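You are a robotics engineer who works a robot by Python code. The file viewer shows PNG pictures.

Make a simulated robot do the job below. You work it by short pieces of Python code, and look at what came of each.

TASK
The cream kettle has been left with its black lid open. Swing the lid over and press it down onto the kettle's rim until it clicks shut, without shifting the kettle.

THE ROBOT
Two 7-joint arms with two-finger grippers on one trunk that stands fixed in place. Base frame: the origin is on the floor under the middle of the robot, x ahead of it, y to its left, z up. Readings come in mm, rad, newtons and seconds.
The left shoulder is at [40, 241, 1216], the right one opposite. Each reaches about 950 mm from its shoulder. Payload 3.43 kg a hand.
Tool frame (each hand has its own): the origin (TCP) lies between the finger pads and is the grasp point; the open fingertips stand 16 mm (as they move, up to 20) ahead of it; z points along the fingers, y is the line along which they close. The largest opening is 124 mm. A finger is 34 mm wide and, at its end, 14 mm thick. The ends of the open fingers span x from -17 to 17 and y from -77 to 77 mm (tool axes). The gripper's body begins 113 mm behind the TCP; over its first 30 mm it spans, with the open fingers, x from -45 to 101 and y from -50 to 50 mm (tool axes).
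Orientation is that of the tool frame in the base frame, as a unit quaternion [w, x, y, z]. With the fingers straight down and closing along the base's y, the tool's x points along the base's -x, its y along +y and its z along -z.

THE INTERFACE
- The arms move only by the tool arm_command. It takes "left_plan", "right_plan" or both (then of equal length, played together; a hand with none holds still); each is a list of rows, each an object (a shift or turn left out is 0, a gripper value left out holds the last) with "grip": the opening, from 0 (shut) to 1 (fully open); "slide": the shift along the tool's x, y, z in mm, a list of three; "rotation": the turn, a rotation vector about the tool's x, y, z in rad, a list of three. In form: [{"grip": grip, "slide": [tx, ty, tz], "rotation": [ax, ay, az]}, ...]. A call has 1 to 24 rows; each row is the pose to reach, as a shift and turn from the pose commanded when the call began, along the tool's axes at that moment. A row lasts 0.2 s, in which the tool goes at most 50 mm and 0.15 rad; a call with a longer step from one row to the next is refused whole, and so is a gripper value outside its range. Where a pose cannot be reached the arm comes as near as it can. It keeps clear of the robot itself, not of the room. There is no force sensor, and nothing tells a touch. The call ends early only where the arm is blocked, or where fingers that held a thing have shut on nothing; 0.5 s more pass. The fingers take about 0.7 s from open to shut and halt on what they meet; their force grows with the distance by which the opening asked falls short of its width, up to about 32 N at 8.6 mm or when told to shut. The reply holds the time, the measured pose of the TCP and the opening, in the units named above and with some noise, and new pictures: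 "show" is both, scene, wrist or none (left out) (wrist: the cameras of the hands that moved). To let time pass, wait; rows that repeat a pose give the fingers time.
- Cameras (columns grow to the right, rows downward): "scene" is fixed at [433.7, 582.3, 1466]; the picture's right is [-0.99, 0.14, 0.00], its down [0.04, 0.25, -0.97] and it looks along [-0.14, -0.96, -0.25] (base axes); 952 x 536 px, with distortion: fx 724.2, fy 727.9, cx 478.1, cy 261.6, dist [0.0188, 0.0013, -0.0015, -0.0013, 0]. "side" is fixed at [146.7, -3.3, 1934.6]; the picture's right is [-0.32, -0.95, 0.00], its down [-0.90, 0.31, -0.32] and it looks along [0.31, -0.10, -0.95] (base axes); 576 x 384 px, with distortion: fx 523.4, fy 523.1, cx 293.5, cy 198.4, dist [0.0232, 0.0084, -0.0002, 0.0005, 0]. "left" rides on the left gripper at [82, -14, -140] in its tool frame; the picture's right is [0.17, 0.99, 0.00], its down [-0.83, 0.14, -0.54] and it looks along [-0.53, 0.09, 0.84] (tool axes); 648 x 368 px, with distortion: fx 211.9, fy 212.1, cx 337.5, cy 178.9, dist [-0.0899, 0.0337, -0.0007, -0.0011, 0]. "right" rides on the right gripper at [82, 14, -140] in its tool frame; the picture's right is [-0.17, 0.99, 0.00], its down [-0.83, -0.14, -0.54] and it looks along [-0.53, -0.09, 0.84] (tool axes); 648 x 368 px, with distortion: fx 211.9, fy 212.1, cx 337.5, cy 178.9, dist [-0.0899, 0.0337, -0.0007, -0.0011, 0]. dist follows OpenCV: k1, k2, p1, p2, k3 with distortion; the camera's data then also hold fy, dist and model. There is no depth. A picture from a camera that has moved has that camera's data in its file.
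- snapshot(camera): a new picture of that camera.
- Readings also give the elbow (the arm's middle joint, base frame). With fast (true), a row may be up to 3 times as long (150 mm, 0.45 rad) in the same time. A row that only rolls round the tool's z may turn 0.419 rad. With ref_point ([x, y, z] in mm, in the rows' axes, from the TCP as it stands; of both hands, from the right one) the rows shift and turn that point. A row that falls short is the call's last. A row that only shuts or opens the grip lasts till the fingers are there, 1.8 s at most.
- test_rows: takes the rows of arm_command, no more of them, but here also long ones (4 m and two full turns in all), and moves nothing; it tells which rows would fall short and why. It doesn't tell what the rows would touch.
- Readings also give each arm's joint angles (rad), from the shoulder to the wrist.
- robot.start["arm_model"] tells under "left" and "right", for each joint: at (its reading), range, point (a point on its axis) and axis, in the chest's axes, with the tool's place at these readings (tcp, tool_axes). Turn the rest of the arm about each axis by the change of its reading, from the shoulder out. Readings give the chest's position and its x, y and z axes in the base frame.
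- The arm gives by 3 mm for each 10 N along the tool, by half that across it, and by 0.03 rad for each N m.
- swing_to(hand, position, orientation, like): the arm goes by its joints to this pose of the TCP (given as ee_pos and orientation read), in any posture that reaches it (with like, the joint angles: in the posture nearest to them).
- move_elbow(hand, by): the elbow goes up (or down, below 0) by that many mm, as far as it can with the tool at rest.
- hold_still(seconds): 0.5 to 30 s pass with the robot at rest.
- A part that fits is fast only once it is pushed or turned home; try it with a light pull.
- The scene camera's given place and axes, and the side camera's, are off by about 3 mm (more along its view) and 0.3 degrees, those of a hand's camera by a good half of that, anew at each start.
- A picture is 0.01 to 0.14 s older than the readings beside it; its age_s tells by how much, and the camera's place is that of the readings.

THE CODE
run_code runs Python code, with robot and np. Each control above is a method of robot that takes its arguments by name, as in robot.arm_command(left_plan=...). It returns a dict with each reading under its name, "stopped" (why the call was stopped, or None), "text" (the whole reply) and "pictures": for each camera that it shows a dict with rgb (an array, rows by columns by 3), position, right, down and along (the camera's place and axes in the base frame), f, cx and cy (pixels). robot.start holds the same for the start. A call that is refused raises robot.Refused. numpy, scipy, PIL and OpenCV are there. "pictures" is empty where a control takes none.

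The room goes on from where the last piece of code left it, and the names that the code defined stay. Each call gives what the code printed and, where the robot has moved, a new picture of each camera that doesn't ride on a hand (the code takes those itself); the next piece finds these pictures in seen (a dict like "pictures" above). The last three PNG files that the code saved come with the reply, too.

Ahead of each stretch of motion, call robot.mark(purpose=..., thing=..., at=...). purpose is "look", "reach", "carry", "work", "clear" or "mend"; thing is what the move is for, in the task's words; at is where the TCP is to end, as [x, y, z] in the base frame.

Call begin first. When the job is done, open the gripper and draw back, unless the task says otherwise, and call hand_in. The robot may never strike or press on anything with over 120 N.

Request:
begin()

```text
The code runs in /workdir/runs/start0.
t: 0.0
left_ee_pos: [333.9, 62.2, 1302.0]
left_orientation: [0.0, 0.085, 0.996, -0.002]
left_grip_width: 124.0
left_joint angles: [2.33, 0.469, -1.468, 1.824, -1.587, 2.243, -2.632]
left_elbow: [285.4, 383.0, 1454.0]
right_ee_pos: [289.4, -177.4, 1334.0]
right_orientation: [0.0, 0.087, 0.996, 0.001]
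right_grip_width: 123.9
right_joint angles: [2.459, 0.766, -1.471, 1.948, -1.641, 2.498, -2.559]
right_elbow: [216.4, -471.2, 1437.0]
chest position: [-0.8, -0.5, 1216.5]
chest axes: [[1.0, 0.0, 0.0], [0.0, 1.0, 0.0], [0.0, 0.0, 1.0]]
at 0 s; pictures: scene, side
```

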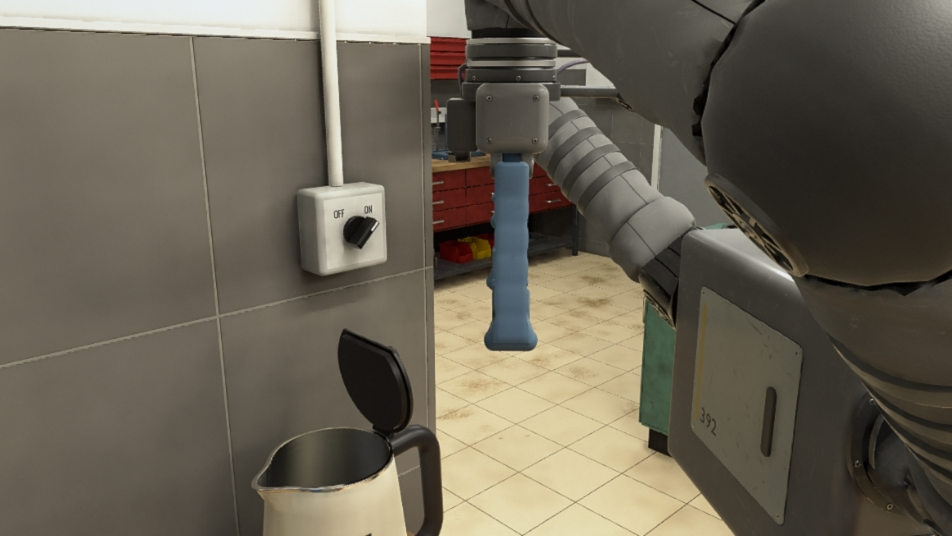

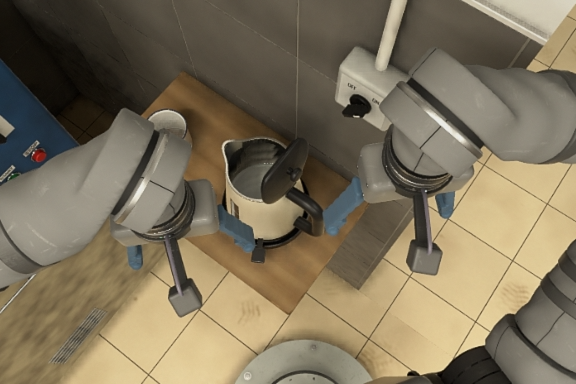

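```python
from PIL import Image
import cv2
print(robot.start.keys())
P={}
for c in ['scene','side','left','right']:
    r=robot.snapshot(camera=c)
    P[c]=r['pictures'][c]
    print(c,{k:v for k,v in P[c].items() if k!='rgb'})
def crop(p,box,s,name):
    im=Image.fromarray(p['rgb']).crop(box); im=im.resize((im.width*s,im.height*s),Image.BICUBIC); im.save(name)
crop(P['scene'],(230,310,470,536),4,'a.png')
crop(P['side'],(200,120,350,280),6,'b.png')
Image.fromarray(np.vstack([P['left']['rgb'],P['right']['rgb']])).resize((1296,1472),Image.BICUBIC).save('c.png')
print(robot.start['arm_model'])
```

```text
dict_keys(['stopped', 'text', 't', 'left_ee_pos', 'left_orientation', 'left_grip_width', 'left_joint angles', 'left_elbow', 'right_ee_pos', 'right_orientation', 'right_grip_width', 'right_joint angles', 'right_elbow', 'chest position', 'chest axes', 'pictures', 'arm_model'])
scene {'position': array([ 433.7,  582.3, 1466. ]), 'right': array([-0.9896,  0.1438,  0.    ]), 'down': array([ 0.0361,  0.2481, -0.9681]), 'along': array([-0.1392, -0.958 , -0.2507]), 'f': 724.2, 'cx': 478.1, 'cy': 261.6, 'fy': 727.9, 'dist': array([ 0.0188,  0.0013, -0.0015, -0.0013,  0.    ]), 'model': 'radial', 'age_s': 0.11}
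side {'position': array([ 146.7,   -3.3, 1934.6]), 'right': array([-0.3233, -0.9463,  0.    ]), 'down': array([-0.8953,  0.3059, -0.3238]), 'along': array([ 0.3064, -0.1047, -0.9461]), 'f': 523.4, 'cx': 293.5, 'cy': 198.4, 'fy': 523.1, 'dist': array([ 0.0232,  0.0084, -0.0002,  0.0005,  0.    ]), 'model': 'radial', 'age_s': 0.064}
left {'position': array([ 251.4,   61.5, 1442.1]), 'right': array([ 0.0038,  1.    , -0.0023]), 'down': array([ 0.8422, -0.002 ,  0.5391]), 'along': array([ 0.5391, -0.0041, -0.8422]), 'f': 211.9, 'cx': 337.5, 'cy': 178.9, 'fy': 212.1, 'dist': array([-0.0899,  0.0337, -0.0007, -0.0011,  0.    ]), 'model': 'radial', 'age_s': 0.028}
right {'position': array([ 210.9, -150.4, 1474.5]), 'right': array([0.3328, 0.943 , 0.0013]), 'down': array([ 0.7944, -0.281 ,  0.5384]), 'along': array([ 0.5081, -0.1782, -0.8427]), 'f': 211.9, 'cx': 337.5, 'cy': 178.9, 'fy': 212.1, 'dist': array([-0.0899,  0.0337, -0.0007, -0.0011,  0.    ]), 'model': 'radial', 'age_s': 0.053}
{'left': {'at': [2.33054, 0.4688, -1.46782, 1.82387, -1.58685, 2.2424, -2.63143], 'range': [[-1.15192, 2.96706], [-0.40143, 2.56563], [-2.56563, 2.56563], [0.03491, 2.51327], [-2.86234, 2.86234], [-2.86234, 2.86234], [-3.00197, 3.00197]], 'point': [[40.0, 168.3, 0.0], [40.0, 241.2, 0.0], [111.1, 290.9, 67.5], [284.9, 379.0, 237.0], [315.5, 282.2, 281.9], [334.7, 62.3, 331.2], [334.7, 62.2, 276.2]], 'axis': [[0.0, -1.0, 0.0], [-0.6887, 0.0, 0.725], [-0.6468, -0.4518, -0.6144], [0.7188, -0.0917, -0.6892], [-0.085, 0.9722, -0.2181], [0.5449, 0.674, 0.4988], [0.0004, 0.0017, 1.0]], 'slides': [False, False, False, False, False, False, False], 'tcp': [334.6, 61.8, 86.2], 'tool_axes': [[-0.9856, 0.1694, 0.0001], [0.1694, 0.9856, -0.0017], [-0.0004, -0.0017, -1.0]]}, 'right': {'at': [2.45969, 0.76655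, -1.47201, 1.94796, -1.64113, 2.49669, -2.55813], 'range': [[-1.15192, 2.96706], [-0.40143, 2.56563], [-2.56563, 2.56563], [0.03491, 2.51327], [-2.86234, 2.86234], [-2.86234, 2.86234], [-3.00197, 3.00197]], 'point': [[40.0, -168.4, 0.0], [40.0, -241.3, 0.0], [89.9, -317.5, 61.4], [217.5, -472.9, 223.5], [252.5, -386.7, 283.9], [290.0, -178.1, 363.1], [290.0, -178.1, 308.1]], 'axis': [[0.0, -1.0, 0.0], [0.7764, 0.0, -0.6303], [0.454, -0.6937, 0.5592], [-0.8157, -0.0711, 0.5741], [0.1661, 0.9218, 0.3502], [-0.3459, 0.7945, -0.4991], [-0.0003, 0.0012, -1.0]], 'slides': [False, False, False, False, False, False, False], 'tcp': [290.0, -177.8, 118.1], 'tool_axes': [[-0.9851, 0.1718, 0.0005], [0.1718, 0.9851, 0.0011], [-0.0003, 0.0012, -1.0]]}}
at 0 s; pictures: a.png, b.png, c.png
```

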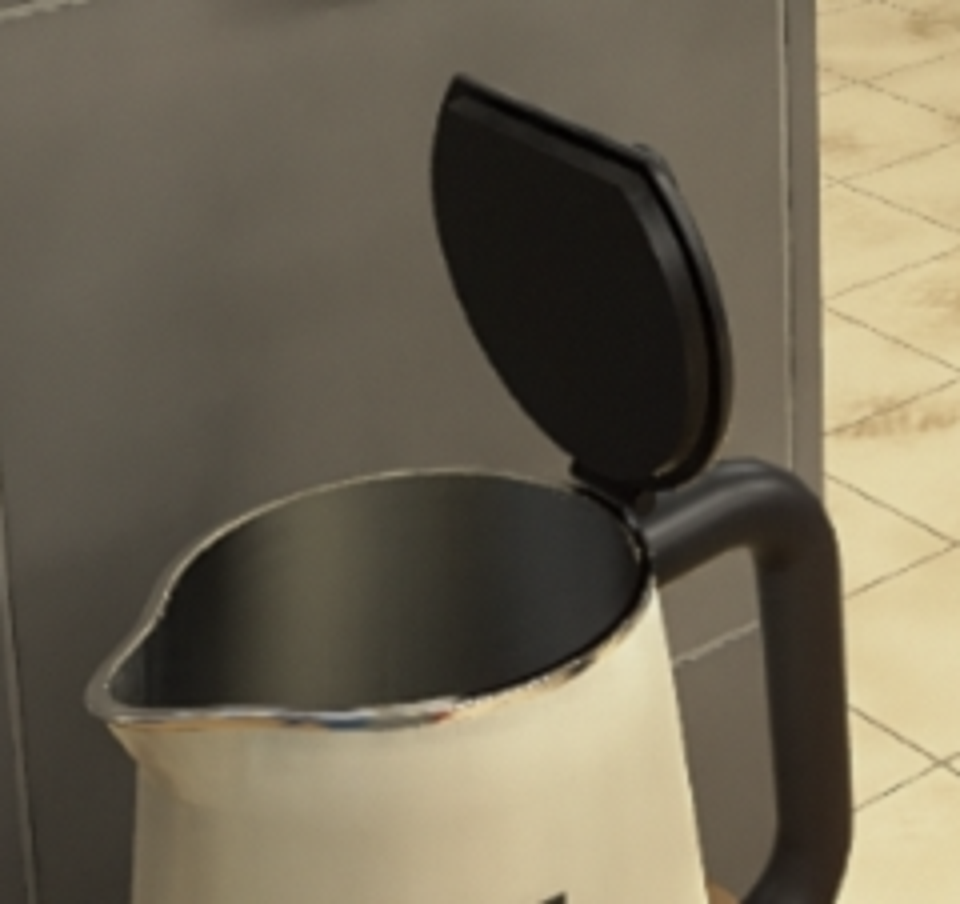

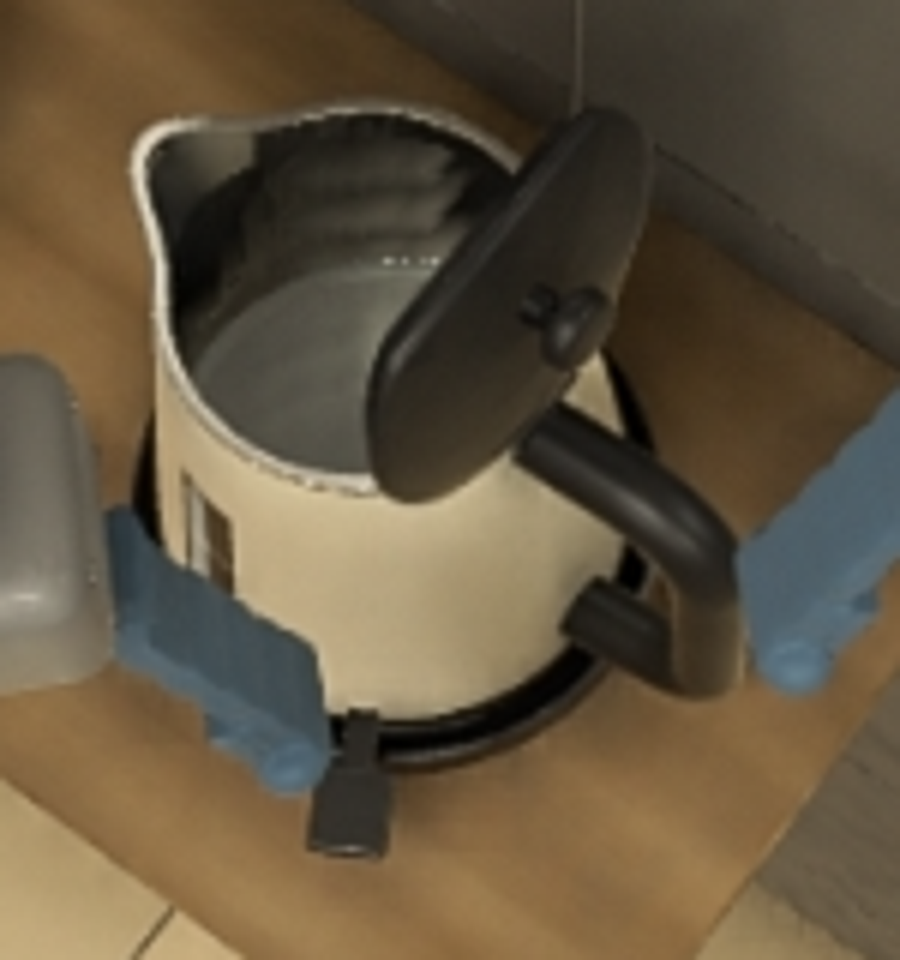

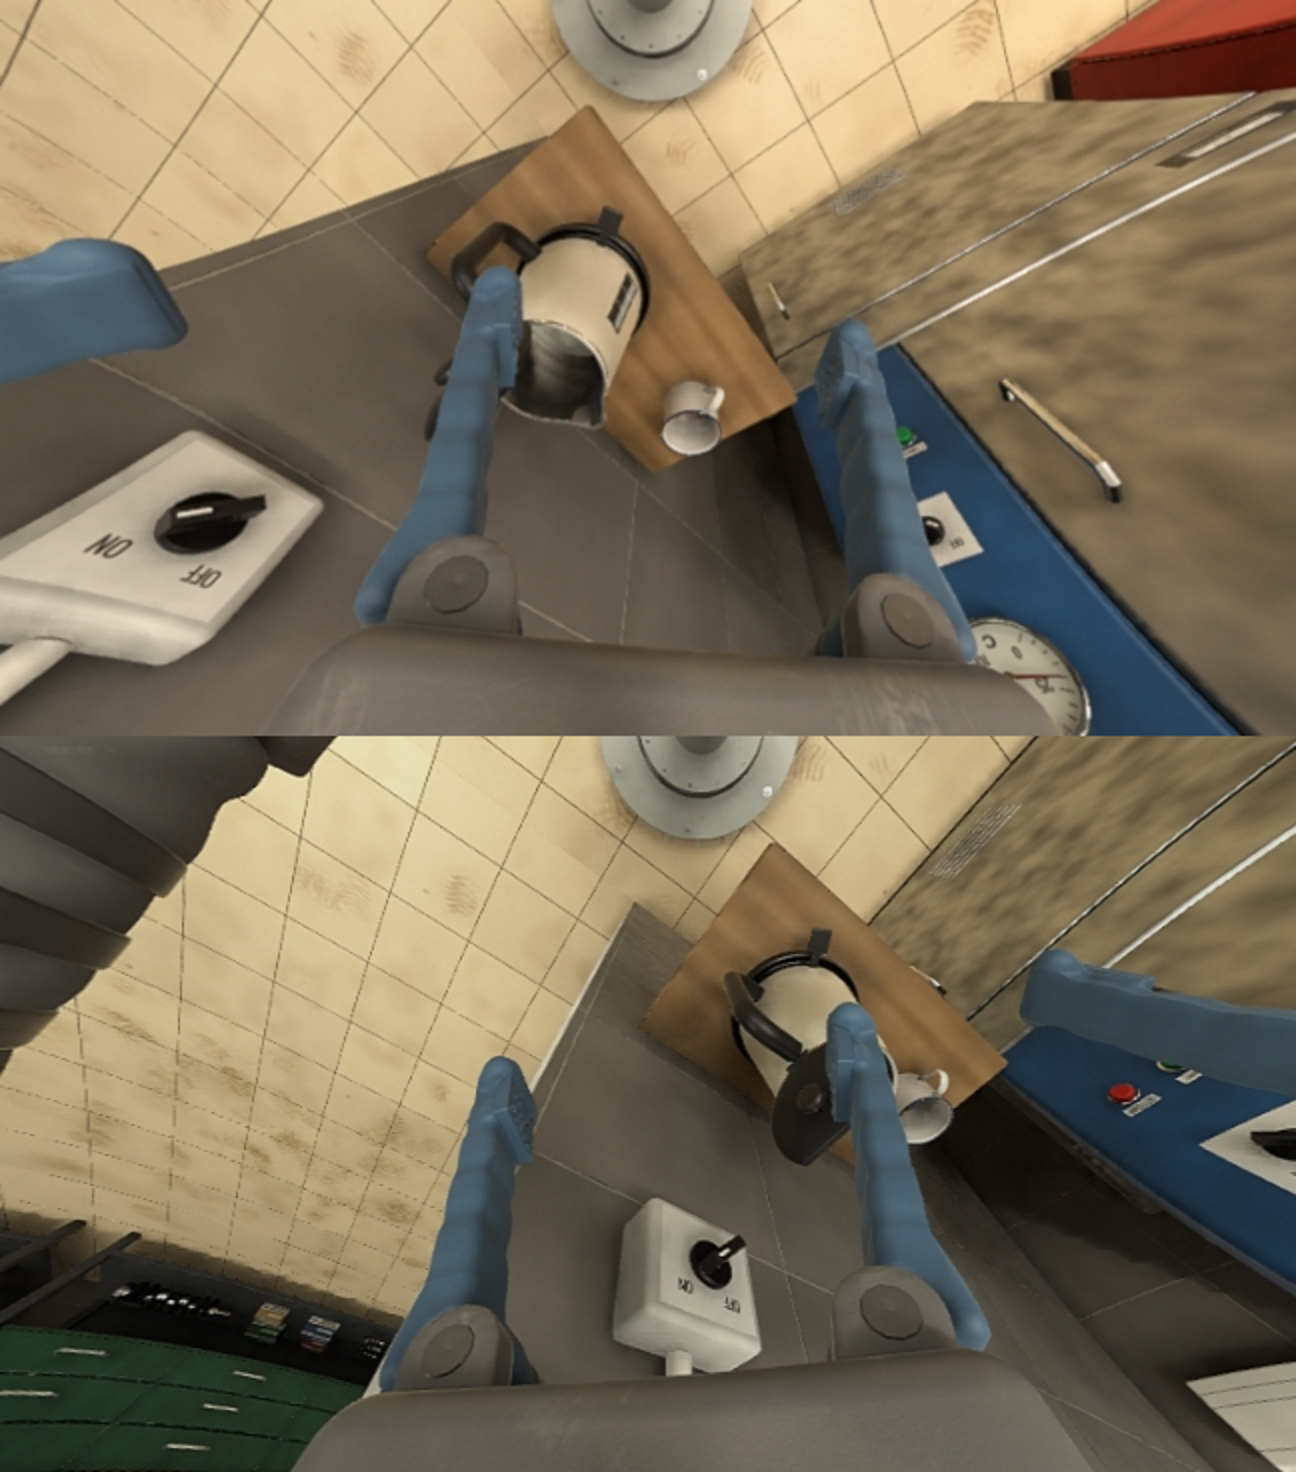

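```python
def K(p): return np.array([[p['f'],0,p['cx']],[0,p['fy'],p['cy']],[0,0,1]])
def Rm(p): return np.array([p['right'],p['down'],p['along']])
def ray(p,uv):
    n=cv2.undistortPoints(np.array([[uv]],float),K(p),np.array(p['dist']))[0,0]
    d=Rm(p).T@np.array([n[0],n[1],1]); return np.array(p['position']),d/np.linalg.norm(d)
def proj(p,X):
    X=np.atleast_2d(np.array(X,float)); Xc=(X-p['position'])@Rm(p).T
    return cv2.projectPoints(Xc,np.zeros(3),np.zeros(3),K(p),np.array(p['dist']))[0][:,0]
def tri(obs,PP=None):
    PP=PP or P
    A=np.zeros((3,3));b=np.zeros(3)
    for c,uv in obs.items():
        o,d=ray(PP[c],uv);M=np.eye(3)-np.outer(d,d);A+=M;b+=M@o
    X=np.linalg.solve(A,b)
    return X.round(1),{c:(proj(PP[c],X)[0]-uv).round(1) for c,uv in obs.items()}
def onz(p,uv,z):
    o,d=ray(p,uv);return o+d*(z-o[2])/d[2]
sc=lambda x,y:(230+(x+.5)/4-.5,310+(y+.5)/4-.5)
sd=lambda x,y:(200+(x+.5)/6-.5,120+(y+.5)/6-.5)
print('spout',tri({'scene':sc(92,703),'side':sd(143,135)}))
print('lid corner far',tri({'scene':sc(458,78),'side':sd(590,115)}))
print('lid corner near',tri({'scene':sc(645,155),'side':sd(385,355)}))
print('handle root',tri({'scene':sc(655,530),'side':sd(535,430)}))
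print('switch',tri({'scene':(368,231),'side':(352,108),'left':(105,257),'right':(361,(1258-736)/2)}))
for c in P:
    acc=[robot.snapshot(camera=c)['pictures'][c]['rgb'].astype(float) for i in range(6)]
    P[c]['rgb']=np.mean(acc,0).astype(np.uint8)
def cropg(p,box,s,name,g=0.6):
    a=(255*(p['rgb']/255.)**g).astype(np.uint8)
    im=Image.fromarray(a).crop(box); im=im.resize((im.width*s,im.height*s),Image.BICUBIC); im.save(name)
cropg(P['scene'],(310,315,450,465),7,'a.png')
cropg(P['left'],(200,90,380,240),6,'b.png')
cropg(P['right'],(340,80,500,230),7,'c.png')
```

```text
spout (array([ 548.4,  -13.2, 1114. ]), {'scene': array([0.1, 0.1]), 'side': array([-0. , -0.1])})
lid corner far (array([ 467.5, -119.8, 1217.1]), {'scene': array([0.5, 0.2]), 'side': array([-0.1, -0.4])})
lid corner near (array([ 422.1,  -51.2, 1220.3]), {'scene': array([1.2, 0.4]), 'side': array([-0.1, -0.8])})
handle root (array([ 426.1,  -90.8, 1105.9]), {'scene': array([-3.2, -1.1]), 'side': array([0.2, 2.1])})
switch (array([ 443.8, -195.3, 1302.7]), {'scene': array([-2.5, -1.5]), 'side': array([4.8, 1.7]), 'left': array([2.2, 0.4]), 'right': array([ 3.4, -1.1])})
at 0 s; pictures: a.png, b.png, c.png
```

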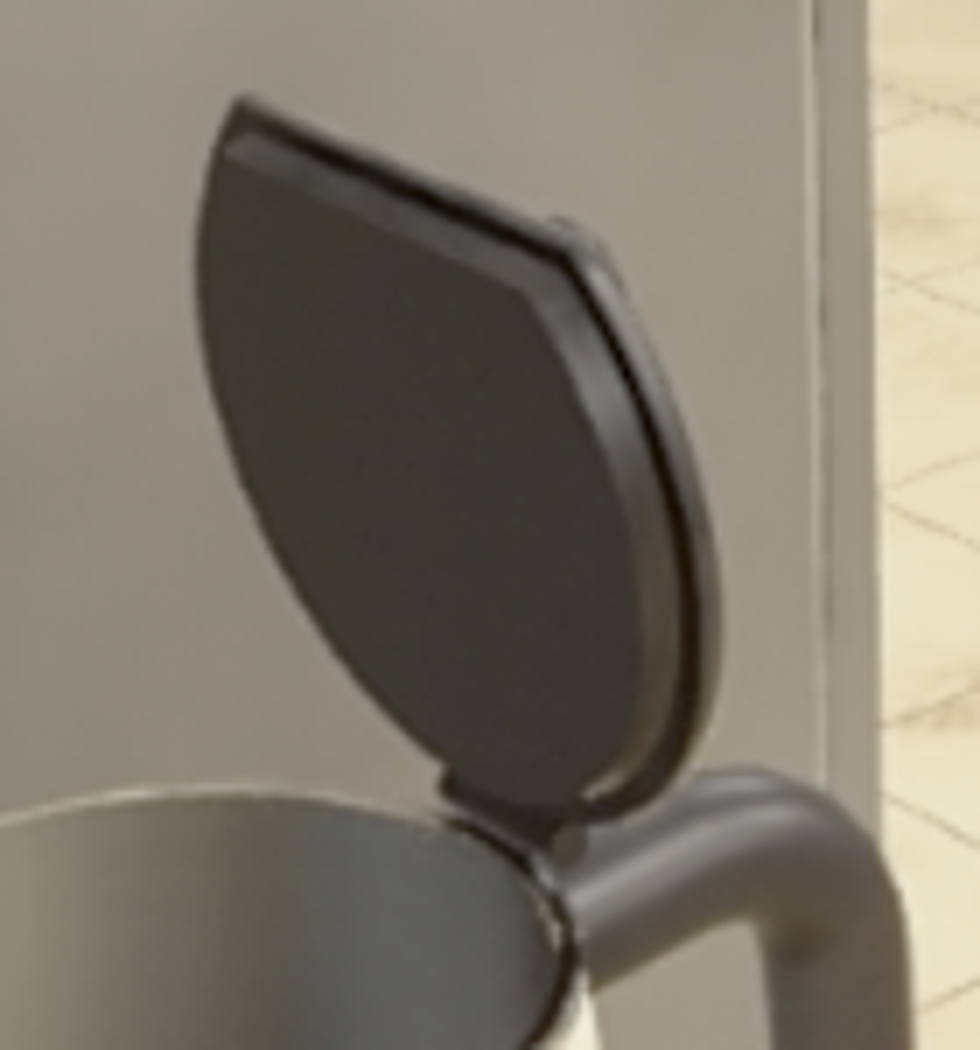

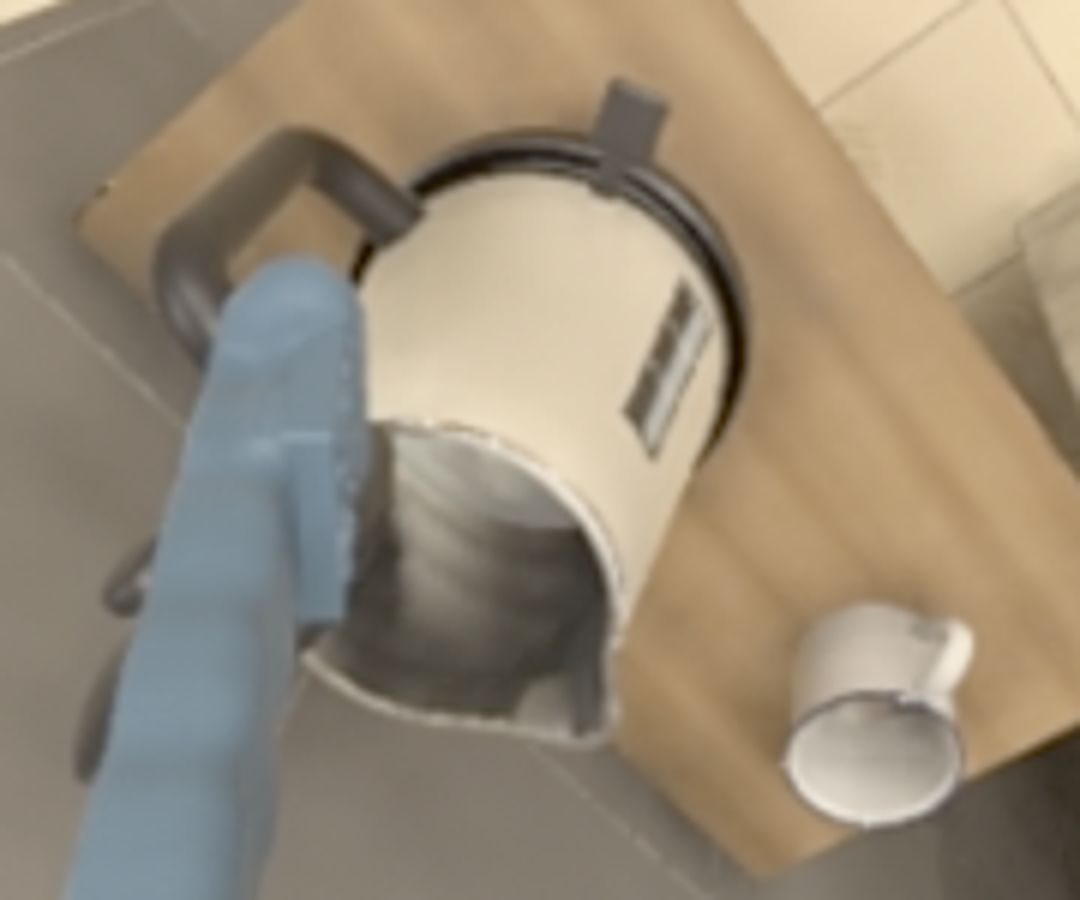

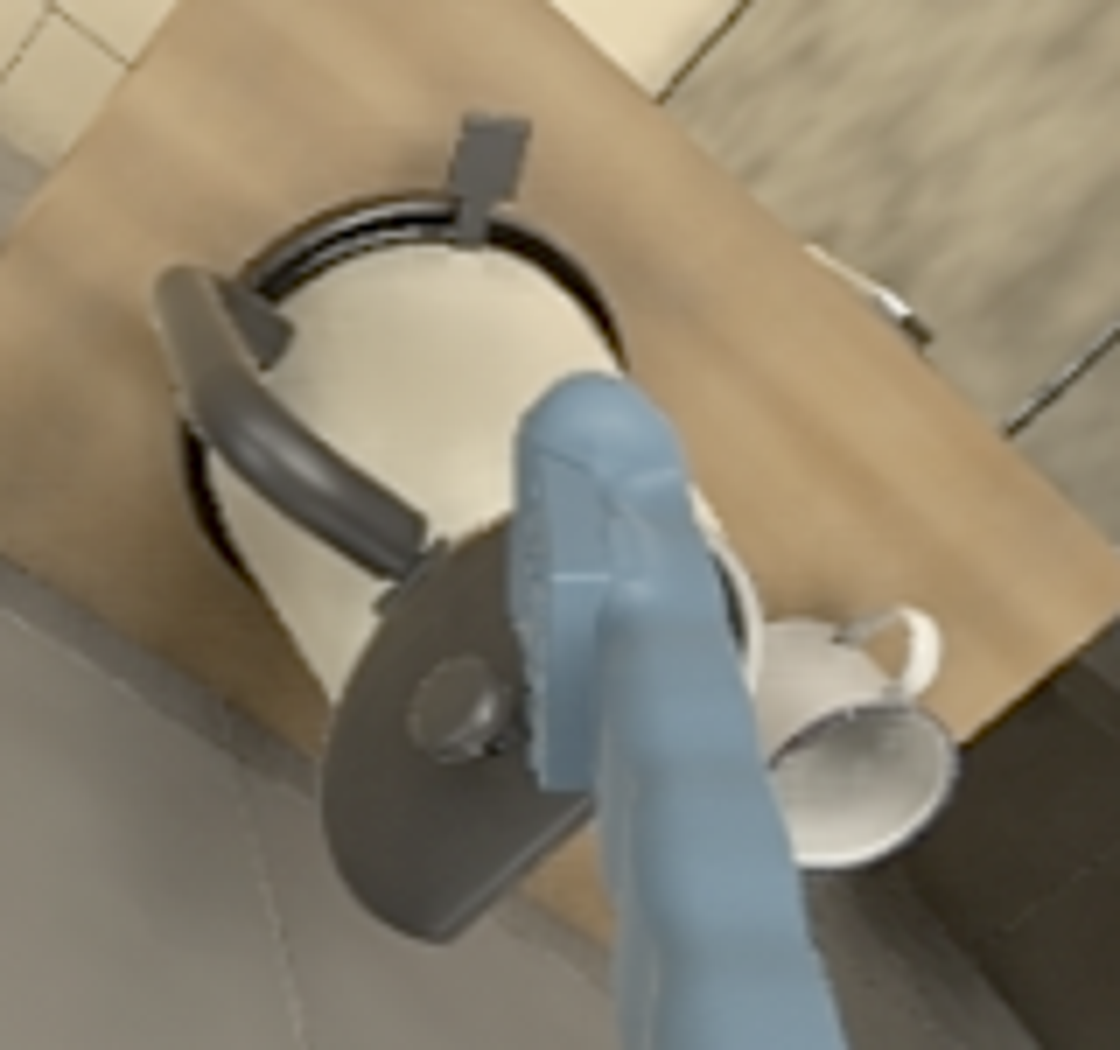

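```python
mk=lambda x0,y0,s:(lambda x,y:(x0+(x+.5)/s-.5,y0+(y+.5)/s-.5))
s2=mk(310,315,7); l2=mk(200,90,6); r2=mk(340,80,7)
print('spout',tri({'scene':sc(92,703),'side':sd(143,135),'left':l2(605,738)}))
print('hinge near',tri({'scene':s2(568,843),'right':r2(443,545)}))
print('hinge far',tri({'scene':s2(450,783),'right':r2(383,605)}))
print('lid far corner',tri({'scene':s2(243,100),'right':r2(440,938),'side':sd(590,115)}))
print('knob top',tri({'right':r2(452,708),'side':sd(583,330),'left':l2(125,572)}))
print('knob top',tri({'right':r2(452,708),'side':sd(583,330)}))
from scipy.optimize import least_squares
rim={'scene':[sc(*q) for q in [(200,548),(260,510),(330,484),(430,470),(520,478),(650,570),(630,620),(580,665),(500,695),(420,716)]],
     'side':[sd(*q) for q in [(165,340),(190,400),(230,445),(290,475),(350,485),(330,108),(400,108),(460,125),(510,160)]],
     'left':[l2(*q) for q in [(400,425),(460,432),(520,460),(570,500),(605,555),(320,665),(370,700)]]}
def res(x):
    return [np.hypot(*(onz(P[c],uv,x[2])[:2]-x[:2]))-x[3] for c in rim for uv in rim[c]]
s=least_squares(res,[480,-55,1114,62]);print(s.x,np.round(s.fun,1))
# switch box and wall
print('box front top-right corner(ON side)',tri({'scene':(384,186),'right':(690/2,(1378-736)/2)}))
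print('box front bottom ON',tri({'scene':(386,261),'right':(657/2,(1200-736)/2),'left':(193/2,432/2)}))
print('box front bottom OFF',tri({'scene':(322,275),'right':(735/2,(1243-736)/2),'left':(322/2,503/2)}))
print('box front top OFF',tri({'scene':(318,196),'right':(760/2,(1355-736)/2),'left':(205/2,640/2)}))
print('table corner near',tri({'side':(290,314),'right':(772/2,(843-736)/2),'left':(589/2,105/2)}))
print('table corner wall',tri({'right':(640/2,(1022-736)/2),'left':(425/2,253/2)}))
print('table corner far wall',tri({'side':(184,72),'left':(654/2,472/2)}))
print('table corner far',tri({'right':(1006/2,(1063-736)/2),'left':(797/2,402/2)}))
print('handle elbow',tri({'scene':sc(790,510),'side':sd(700,550),'right':r2(225,420)}))
print('lever',tri({'side':sd(350,850),'right':r2(497,120),'left':l2(642,90)}))
```

```text
spout (array([ 548.2,  -15.5, 1111.9]), {'scene': array([1. , 0.8]), 'side': array([1.5, 0.2]), 'left': array([1., 1.])})
hinge near (array([ 425.3,  -92.1, 1111.9]), {'scene': array([-0.,  0.]), 'right': array([-0., -0.])})
hinge far (array([ 440.7, -111.9, 1111.4]), {'scene': array([1.4, 0.9]), 'right': array([0. , 0.9])})
lid far corner (array([ 467.9, -123.8, 1215. ]), {'scene': array([0.2, 1.2]), 'right': array([ 2.1, -0.1]), 'side': array([ 2.3, -0.7])})
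knob top (array([ 420.4, -107.5, 1193.4]), {'right': array([2. , 0.1]), 'side': array([ 3.4, -0.4]), 'left': array([ 1.8, -0.1])})
knob top (array([ 428.9, -106.5, 1177.6]), {'right': array([ 0.8, -1.2]), 'side': array([ 0.9, -1.3])})
[ 482.80785006  -60.37951033 1111.3161937    57.64372047] [-0.7 -0.3  0.6  0.3 -1.2  0.3  0.5  1.5 -0.1  1.4  1.7  2.1  2.5  1.6
  0.8  0.3 -0.6 -0.7 -1.4  1.5 -0.1 -2.9 -4.4 -5.4  1.6  1.3]
box front top-right corner(ON side) (array([ 428.1, -218.4, 1361.7]), {'scene': array([ -6. , -14.3]), 'right': array([ -0. , -18.2])})
box front bottom ON (array([ 423.2, -239. , 1257.2]), {'scene': array([-0.8, -1.2]), 'right': array([-0.1, -0.5]), 'left': array([ 0.8, -0.7])})
box front bottom OFF (array([ 494.5, -197.1, 1254. ]), {'scene': array([-1.8, -0.5]), 'right': array([ 0.9, -0.5]), 'left': array([-1.5, -0.9])})
box front top OFF (array([ 493.1, -191.5, 1342.6]), {'scene': array([-1.5, -1.7]), 'right': array([ 0.4, -1.8]), 'left': array([-1.3, -0.3])})
table corner near (array([262.1, -38.5, 877.9]), {'side': array([ 1.5, -0.6]), 'right': array([ 0.5, -0.5]), 'left': array([0.8, 0.3])})
table corner wall (array([ 429. , -280.6,  893.8]), {'right': array([0.2, 1. ]), 'left': array([-0. , -1.1])})
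table corner far wall (array([849.9,  19.3, 899.3]), {'side': array([ 0.1, -0. ]), 'left': array([0., 0.])})
table corner far (array([699. , 266. , 879.8]), {'right': array([0.1, 0.5]), 'left': array([-0. , -0.5])})
handle elbow (array([ 385.7, -133.3, 1082.8]), {'scene': array([-0.1,  1.6]), 'side': array([4.1, 0.1]), 'right': array([3.2, 0.4])})
lever (array([371.7, -11. , 927.9]), {'side': array([ 2.1, -0.3]), 'right': array([ 0.6, -0.2]), 'left': array([1.1, 0.3])})
at 0 s; pictures: none, as the robot has not moved
```

```python
from scipy.spatial.transform import Rotation as Ro, Slerp
def frame(hd):
    a=np.radians(hd);return np.array([np.cos(a),np.sin(a),0]),np.array([-np.sin(a),np.cos(a),0]),np.array([0,0,1.])
H=np.array([432.,-100,1113]);U,V,Z=frame(35.5)
def W(u,v,z): return H+u*U+v*V+z*Z
def L(a,v,n,th):
    t=np.radians(th);return W(a*np.cos(t)-n*np.sin(t),v,a*np.sin(t)+n*np.cos(t))
def uvz(X): X=np.array(X)-H;return np.array([X@U,X@V,X[2]]).round(1)
def curves(th,c=64,r=60,front=106,kn=24,kr=11):
    ph=np.linspace(0,2*np.pi,90)
    out=[([W(c+58*np.cos(p),58*np.sin(p),-2) for p in ph],(0,255,0))]
    out.append(([L(min(front,c+r*np.cos(p)),r*np.sin(p),2,th) for p in ph],(255,0,0)))
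    out.append(([L(c+kr*np.cos(p),kr*np.sin(p),kn,th) for p in ph],(255,255,0)))
    out.append(([W(0,-13,0),W(0,13,0)],(0,255,255)))
    return out
def over(p,box,s,cv,g=0.6):
    a=(255*(p['rgb']/255.)**g).astype(np.uint8)
    im=Image.fromarray(a).crop(box); im=np.array(im.resize((im.width*s,im.height*s),Image.BICUBIC))
    for pts,col in cv:
        q=(proj(p,pts)-box[:2]+.5)*s-.5
        cv2.polylines(im,[q.round().astype(np.int32)],False,col,1,cv2.LINE_AA)
    return im
cvs=curves(80)
Image.fromarray(over(P['scene'],(230,310,470,536),4,cvs)).save('a.png')
Image.fromarray(over(P['side'],(210,125,330,225),8,cvs)).save('b.png')
Image.fromarray(over(P['right'],(360,130,470,230),8,cvs)).save('c.png')
def q2R(q): return Ro.from_quat([q[1],q[2],q[3],q[0]])
def rows(p0,R0,poses,grips=None):
    out=[]
    for i,(p,R) in enumerate(poses):
        r={'slide':R0.inv().apply(np.array(p)-p0).tolist(),'rotation':(R0.inv()*R).as_rotvec().tolist()}
        if grips is not None: r['grip']=float(grips[i])
        out.append(r)
    return out
p0=np.array(robot.start['left_ee_pos']);R0=q2R(robot.start['left_orientation'])
Rg=Ro.from_matrix(np.array([V,U,-Z]).T)
poses=[(W(0,120,170),Rg),(W(-15,15,112),Rg),(W(50,15,95),Rg),(W(95,15,15),Rg),(W(90,60,150),Rg)]
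print(robot.test_rows(left_plan=rows(p0,R0,poses,[0]*5))['text'])
```

```text
left hand would fall short: row 1, 2, 3, 4, 5 (row 1: joint 7 at its end (1 is at the shoulder); short by 34.0 mm and 0.367 rad; another posture of the arm reaches the last pose)
at 0 s; pictures: scene, side, a.png, b.png, c.png
```

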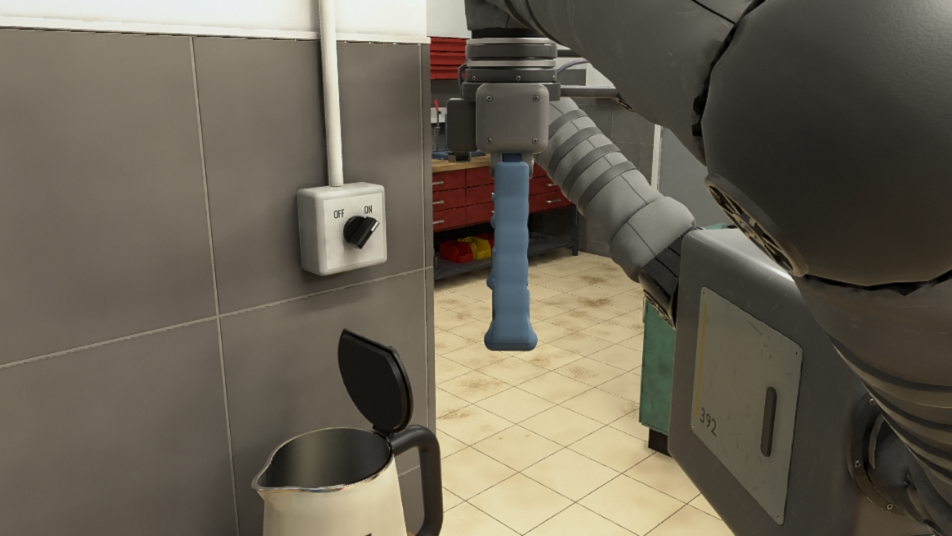

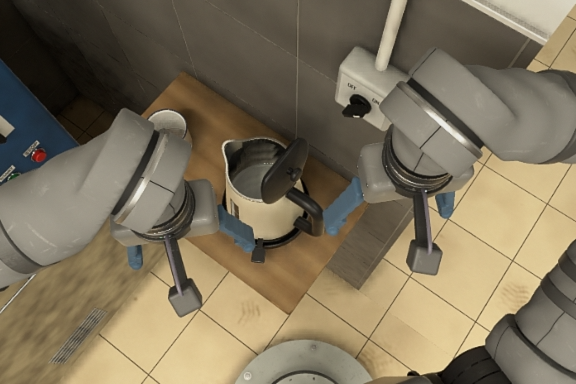

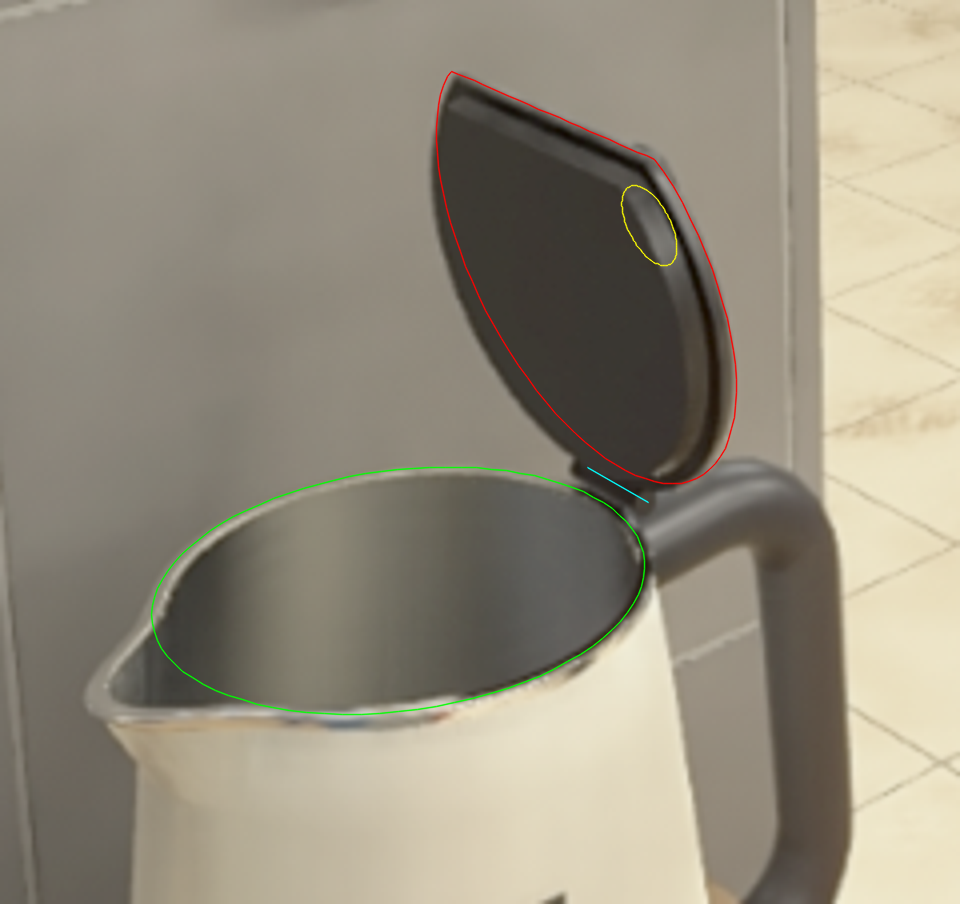

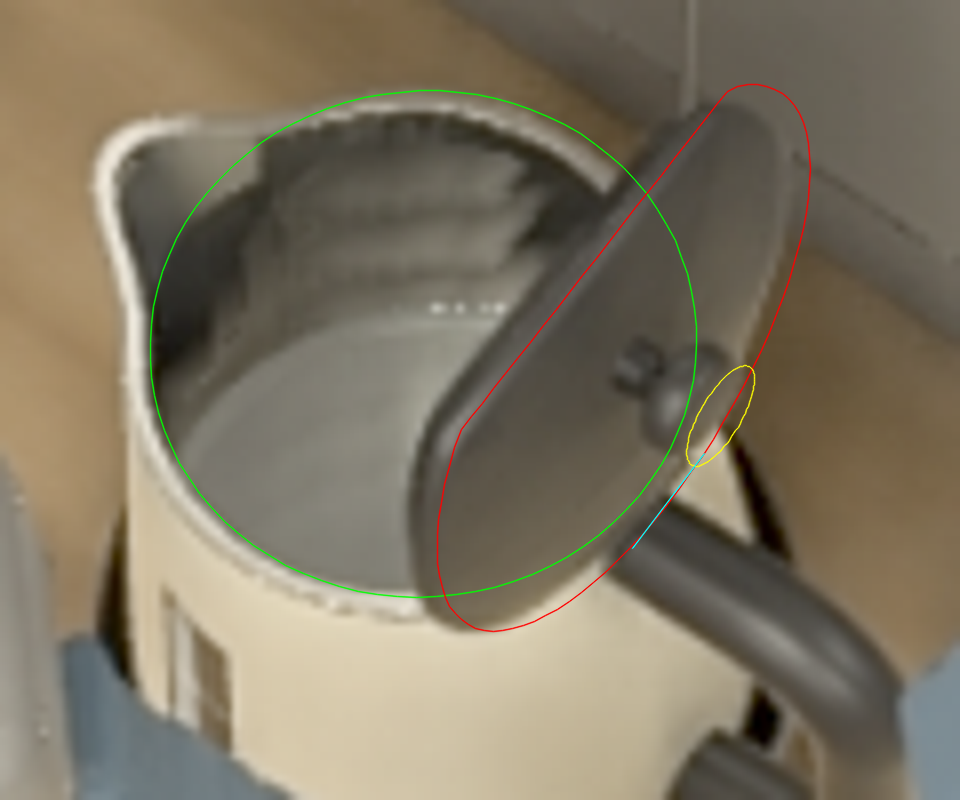

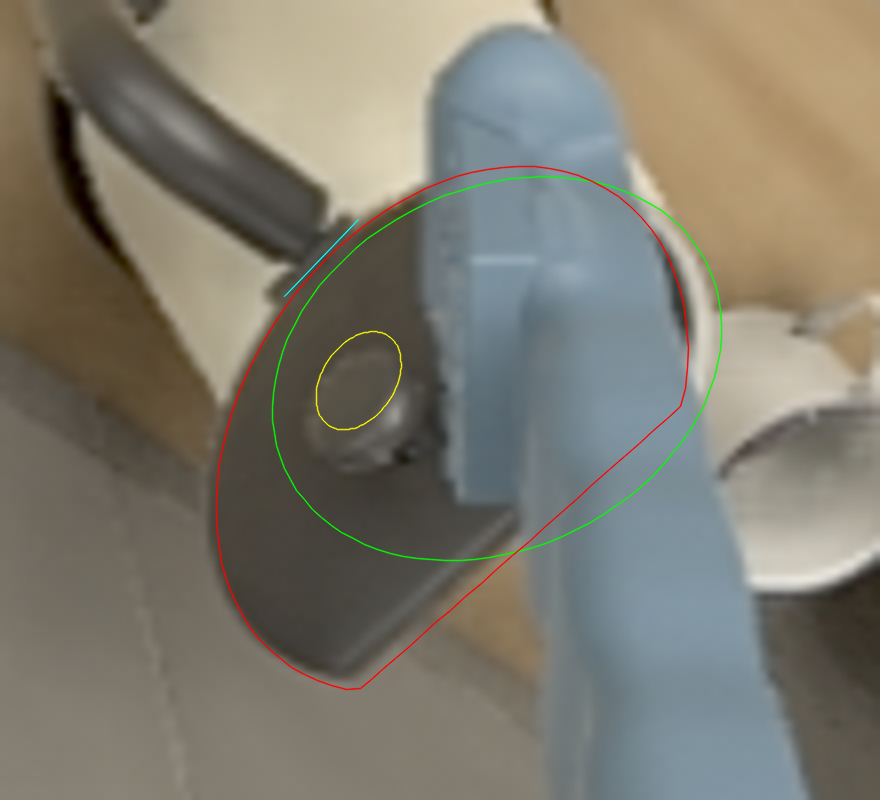

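```python
from scipy.spatial import cKDTree
def boxpts(lo,hi,st=6):
    g=np.meshgrid(*[np.linspace(a,b,max(2,int((b-a)/st)+1)) for a,b in zip(lo,hi)]);return np.stack([x.ravel() for x in g],1)
def cyl(r,z0,z1):
    return np.array([[r*np.cos(a),r*np.sin(a),z] for a in np.linspace(0,6.28,40) for z in np.arange(z0,z1+1,8)])
def hand(w,side):
    o=[]
    for s in(-1,1):
        for t in np.linspace(0,1,22):
            yc=s*(38+(w/2+7-38)*t);h=12-5*t;hx=13 if t<.85 else 17;z=-113+131*t
            o.append(boxpts((-hx,yc-h,z),(hx,yc+h,z)))
    cy=-14 if side=='left' else 14
    o+=[boxpts((-45,-50,-160),(25,50,-113)),cyl(36,-200,-160),cyl(58,-290,-200),boxpts((62,cy-20,-175),(102,cy+20,-125)),boxpts((25,cy/2-8,-175),(70,cy/2+8,-160))]
    return np.vstack(o)
pr=np.array(robot.start['right_ee_pos']);Rr=q2R(robot.start['right_orientation'])
TR=cKDTree(Rr.apply(hand(124,'right'))+pr)
B=np.array([U,V,Z])
env=np.vstack([boxpts((-95,-145,135),(3,-105,240)),boxpts((-70,-105,168),(-20,-72,212)),boxpts((-60,-145,240),(-30,-115,600)),boxpts((-180,-142,0),(300,-142,600),10)])@B+H
TE=cKDTree(env)
def Rtool(head,lean=0,ldir=35.5):
    x,y,_=frame(head);R=Ro.from_matrix(np.array([x,-y,-Z]).T)
    return Ro.from_rotvec(np.radians(lean)*frame(ldir)[1])*R
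def clear(p,R,w=0):
    q=R.apply(hand(w,'left'))+p;return TR.query(q)[0].min().round(),TE.query(q)[0].min().round()
for head in(150,160,170):
  for lean,ld in[(0,0),(15,35),(20,60),(25,80),(25,60),(30,100)]:
    R=Rtool(head,lean,ld);p=W(-32,3,88)
    t=robot.test_rows(left_plan=rows(p0,R0,[(W(-25,70,125),R),(p,R),(W(30,0,100),Rtool(head,lean/2,ld)),(W(75,0,38),Rtool(head)),(W(70,50,140),Rtool(head))],[0]*5))['text']
    print(head,lean,ld,clear(W(-25,70,125),R),clear(p,R),t[:150].replace('\n',' '))
```

```text
150 0 0 (np.float64(25.0), np.float64(84.0)) (np.float64(4.0), np.float64(13.0)) left hand would fall short: row 5 (row 5: joint 7 at its end (1 is at the shoulder); short by 95.0 mm and 0.017 rad; another posture of the arm reache
150 15 35 (np.float64(49.0), np.float64(85.0)) (np.float64(35.0), np.float64(13.0)) left hand would fall short: row 3, 4, 5 (row 3: joint 7 at its end (1 is at the shoulder); short by 18.0 mm and 0.035 rad; another posture of the arm 
150 20 60 (np.float64(56.0), np.float64(104.0)) (np.float64(46.0), np.float64(31.0)) left hand would fall short: row 5 (row 5: joint 7 at its end (1 is at the shoulder); short by 91.0 mm and 0.017 rad; another posture of the arm reache
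150 25 80 (np.float64(59.0), np.float64(125.0)) (np.float64(48.0), np.float64(51.0)) left hand would fall short: row 5 (row 5: joint 7 at its end (1 is at the shoulder); short by 66.0 mm and 0.035 rad; another posture of the arm reache
150 25 60 (np.float64(62.0), np.float64(110.0)) (np.float64(57.0), np.float64(36.0)) left hand would fall short: row 5 (row 5: joint 7 at its end (1 is at the shoulder); short by 86.0 mm and 0.017 rad; another posture of the arm reache
150 30 100 (np.float64(59.0), np.float64(125.0)) (np.float64(33.0), np.float64(73.0)) left hand would fall short: row 5 (row 5: joint 7 at its end (1 is at the shoulder); short by 100.0 mm and 0.017 rad; another posture of the arm reach
160 0 0 (np.float64(22.0), np.float64(81.0)) (np.float64(3.0), np.float64(10.0)) every row is in reach
160 15 35 (np.float64(51.0), np.float64(81.0)) (np.float64(20.0), np.float64(10.0)) every row is in reach
160 20 60 (np.float64(55.0), np.float64(101.0)) (np.float64(33.0), np.float64(28.0)) every row is in reach
160 25 80 (np.float64(58.0), np.float64(122.0)) (np.float64(40.0), np.float64(48.0)) every row is in reach
160 25 60 (np.float64(61.0), np.float64(107.0)) (np.float64(45.0), np.float64(37.0)) every row is in reach
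160 30 100 (np.float64(58.0), np.float64(124.0)) (np.float64(35.0), np.float64(69.0)) every row is in reach
170 0 0 (np.float64(25.0), np.float64(79.0)) (np.float64(3.0), np.float64(8.0)) every row is in reach
170 15 35 (np.float64(54.0), np.float64(81.0)) (np.float64(13.0), np.float64(15.0)) every row is in reach
170 20 60 (np.float64(57.0), np.float64(100.0)) (np.float64(19.0), np.float64(32.0)) every row is in reach
170 25 80 (np.float64(58.0), np.float64(121.0)) (np.float64(28.0), np.float64(49.0)) every row is in reach
170 25 60 (np.float64(62.0), np.float64(107.0)) (np.float64(31.0), np.float64(42.0)) every row is in reach
170 30 100 (np.float64(57.0), np.float64(123.0)) (np.float64(30.0), np.float64(68.0)) every row is in reach
at 0 s; pictures: scene, side
```

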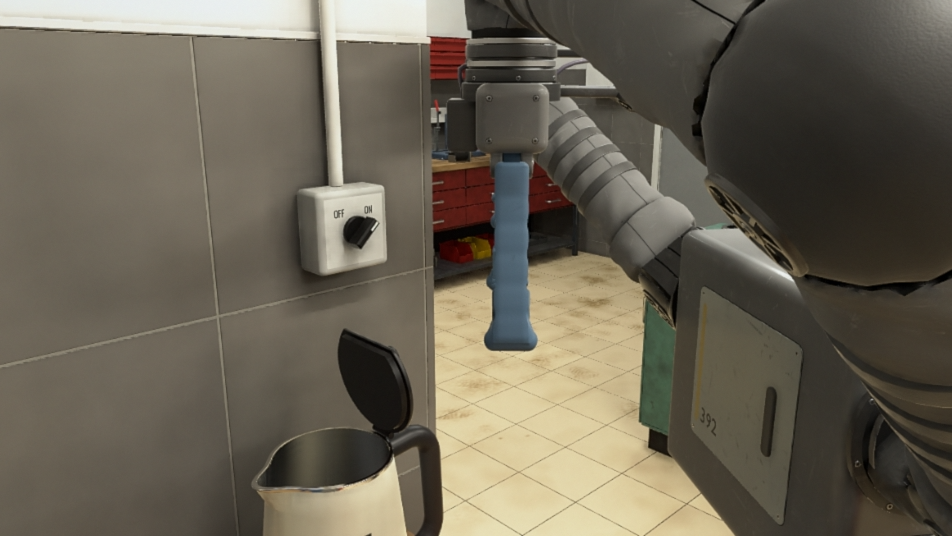

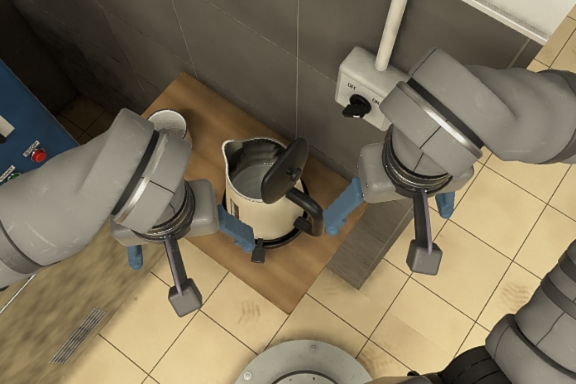

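```python
def lidpts(th):
    o=[L(a,v,n,th) for a in np.arange(4,105,3) for v in np.arange(-60,61,3) for n in(-3,4) if np.hypot(a-64,v)<=60]
    o+=[L(75+a,v,n,th) for a in np.arange(-11,12,2) for v in np.arange(-11,12,2) for n in(16,23) if np.hypot(a,v)<=11.5]
    return np.array(o)
TL=cKDTree(lidpts(80))
R1=Rtool(160,25,80);p1=W(-38,5,88);pc=W(-36,75,122)
sl=Slerp([0,1],Ro.concatenate([R0,R1]))
N=10;poses=[];gr=[]
for i in range(1,N+1):
    t=i/N;s=0.5*t+0.5*(3*t*t-2*t**3)
    p=(1-s)**2*p0+2*s*(1-s)*pc+s*s*p1;R=sl(min(1,s*1.25));g=max(0,1-i/4)
    poses.append((p,R));gr.append(g)
    w=124*min(1,max(0,1-(i-2)/4))
    print(uvz(p),clear(p,R,w),TL.query(R.apply(hand(w,'left'))+p)[0].min().round())
plan=rows(p0,R0,poses,gr)
print(robot.test_rows(left_plan=plan)['text'])
```

```text
[  8.1 174.6 180.6] (np.float64(83.0), np.float64(181.0)) 103.0
[1.000e-01 1.554e+02 1.694e+02] (np.float64(67.0), np.float64(163.0)) 91.0
[ -8.4 133.1 156.6] (np.float64(61.0), np.float64(152.0)) 77.0
[-16.7 109.5 143.3] (np.float64(54.0), np.float64(141.0)) 62.0
[-23.9  86.  130.2] (np.float64(48.0), np.float64(123.0)) 36.0
[-29.7  63.9 118.2] (np.float64(46.0), np.float64(104.0)) 25.0
[-33.8  44.  107.7] (np.float64(45.0), np.float64(88.0)) 22.0
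[-36.3  27.3  99.1] (np.float64(43.0), np.float64(73.0)) 12.0
[-37.5  14.1  92.5] (np.float64(43.0), np.float64(59.0)) 5.0
[-38.   5.  88.] (np.float64(36.0), np.float64(49.0)) 4.0
every row is in reach
at 0 s; pictures: scene, side
```

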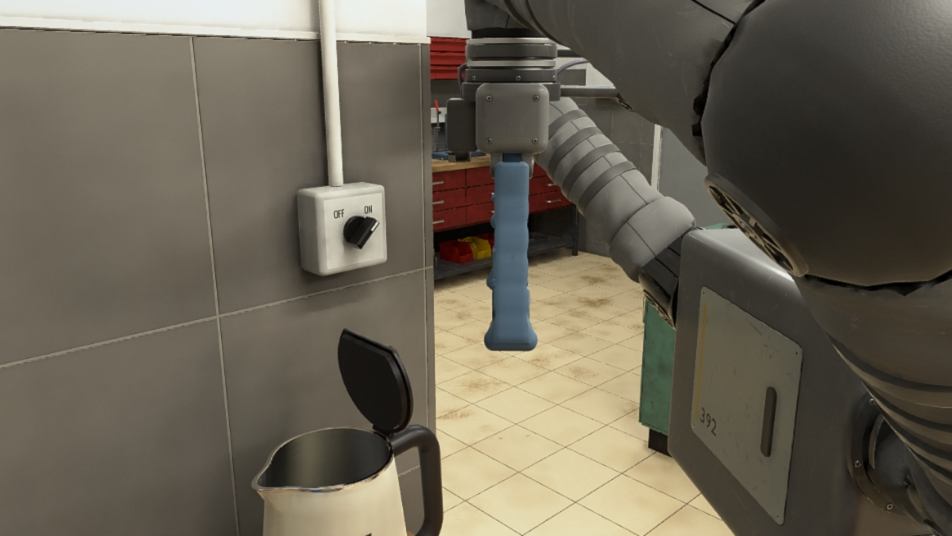

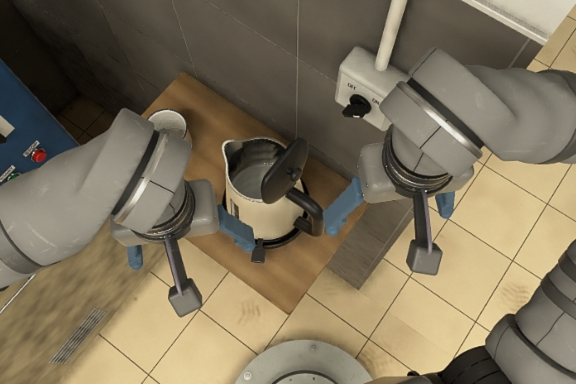

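```python
p1=W(-44,10,90);pc=W(-40,75,122)
poses=[];gr=[]
for i in range(1,N+1):
    t=i/N;s=0.5*t+0.5*(3*t*t-2*t**3)
    poses.append(((1-s)**2*p0+2*s*(1-s)*pc+s*s*p1,sl(min(1,s*1.25))));gr.append(max(0,1-i/4))
robot.mark(purpose='reach',thing="the kettle's black lid",at=p1.tolist())
r=robot.arm_command(left_plan=rows(p0,R0,poses,gr),show='both')
print(r['text'],p1)
pcur,Rcur=poses[-1]
def snap():
    Q={}
    for c in ['scene','side','left','right']:
        ps=[robot.snapshot(camera=c)['pictures'][c] for i in range(4)]
        Q[c]=dict(ps[0]);Q[c]['rgb']=np.mean([p['rgb'] for p in ps],0).astype(np.uint8)
    return Q
Q1=snap()
def curves(th,c=64,r=59,front=104,kn=22,kr=11,ka=75):
    ph=np.linspace(0,2*np.pi,90)
    out=[([W(c+58*np.cos(p),58*np.sin(p),-2) for p in ph],(0,255,0))]
    out.append(([L(min(front,c+r*np.cos(p)),r*np.sin(p),1,th) for p in ph],(255,0,0)))
    out.append(([L(ka+kr*np.cos(p),kr*np.sin(p),kn,th) for p in ph],(255,255,0)))
    out.append(([W(0,-13,0),W(0,13,0)],(0,255,255)))
    return out
Image.fromarray(over(Q1['scene'],(240,280,480,520),4,curves(80))).save('a.png')
Image.fromarray(over(Q1['left'],(240,100,480,320),4,curves(80))).save('b.png')
Image.fromarray(over(Q1['right'],(340,100,480,240),7,curves(80))).save('c.png')
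```

```text
t: 2.6
left_ee_pos: [390.1, -118.0, 1201.2]
left_orientation: [0.001, 0.17, 0.962, -0.215]
left_grip_width: 0.3
left_joint angles: [1.887, 0.257, -1.34, 1.756, -1.63, 1.649, -2.405]
left_elbow: [381.6, 303.1, 1334.8]
right_ee_pos: [289.4, -177.4, 1334.0]
right_orientation: [0.0, 0.087, 0.996, 0.0]
right_grip_width: 123.9
right_joint angles: [2.459, 0.766, -1.471, 1.948, -1.641, 2.498, -2.559]
right_elbow: [216.4, -471.2, 1437.0]
left joints allow a turn about the tool's z of: [0.524, -5.411]
chest position: [-0.8, -0.5, 1216.5]
chest axes: [[1.0, 0.0, 0.0], [0.0, 1.0, 0.0], [0.0, 0.0, 1.0]] [ 390.37188764 -117.40977487 1203.        ]
at 3 s; pictures: scene, side, a.png, b.png, c.png
```

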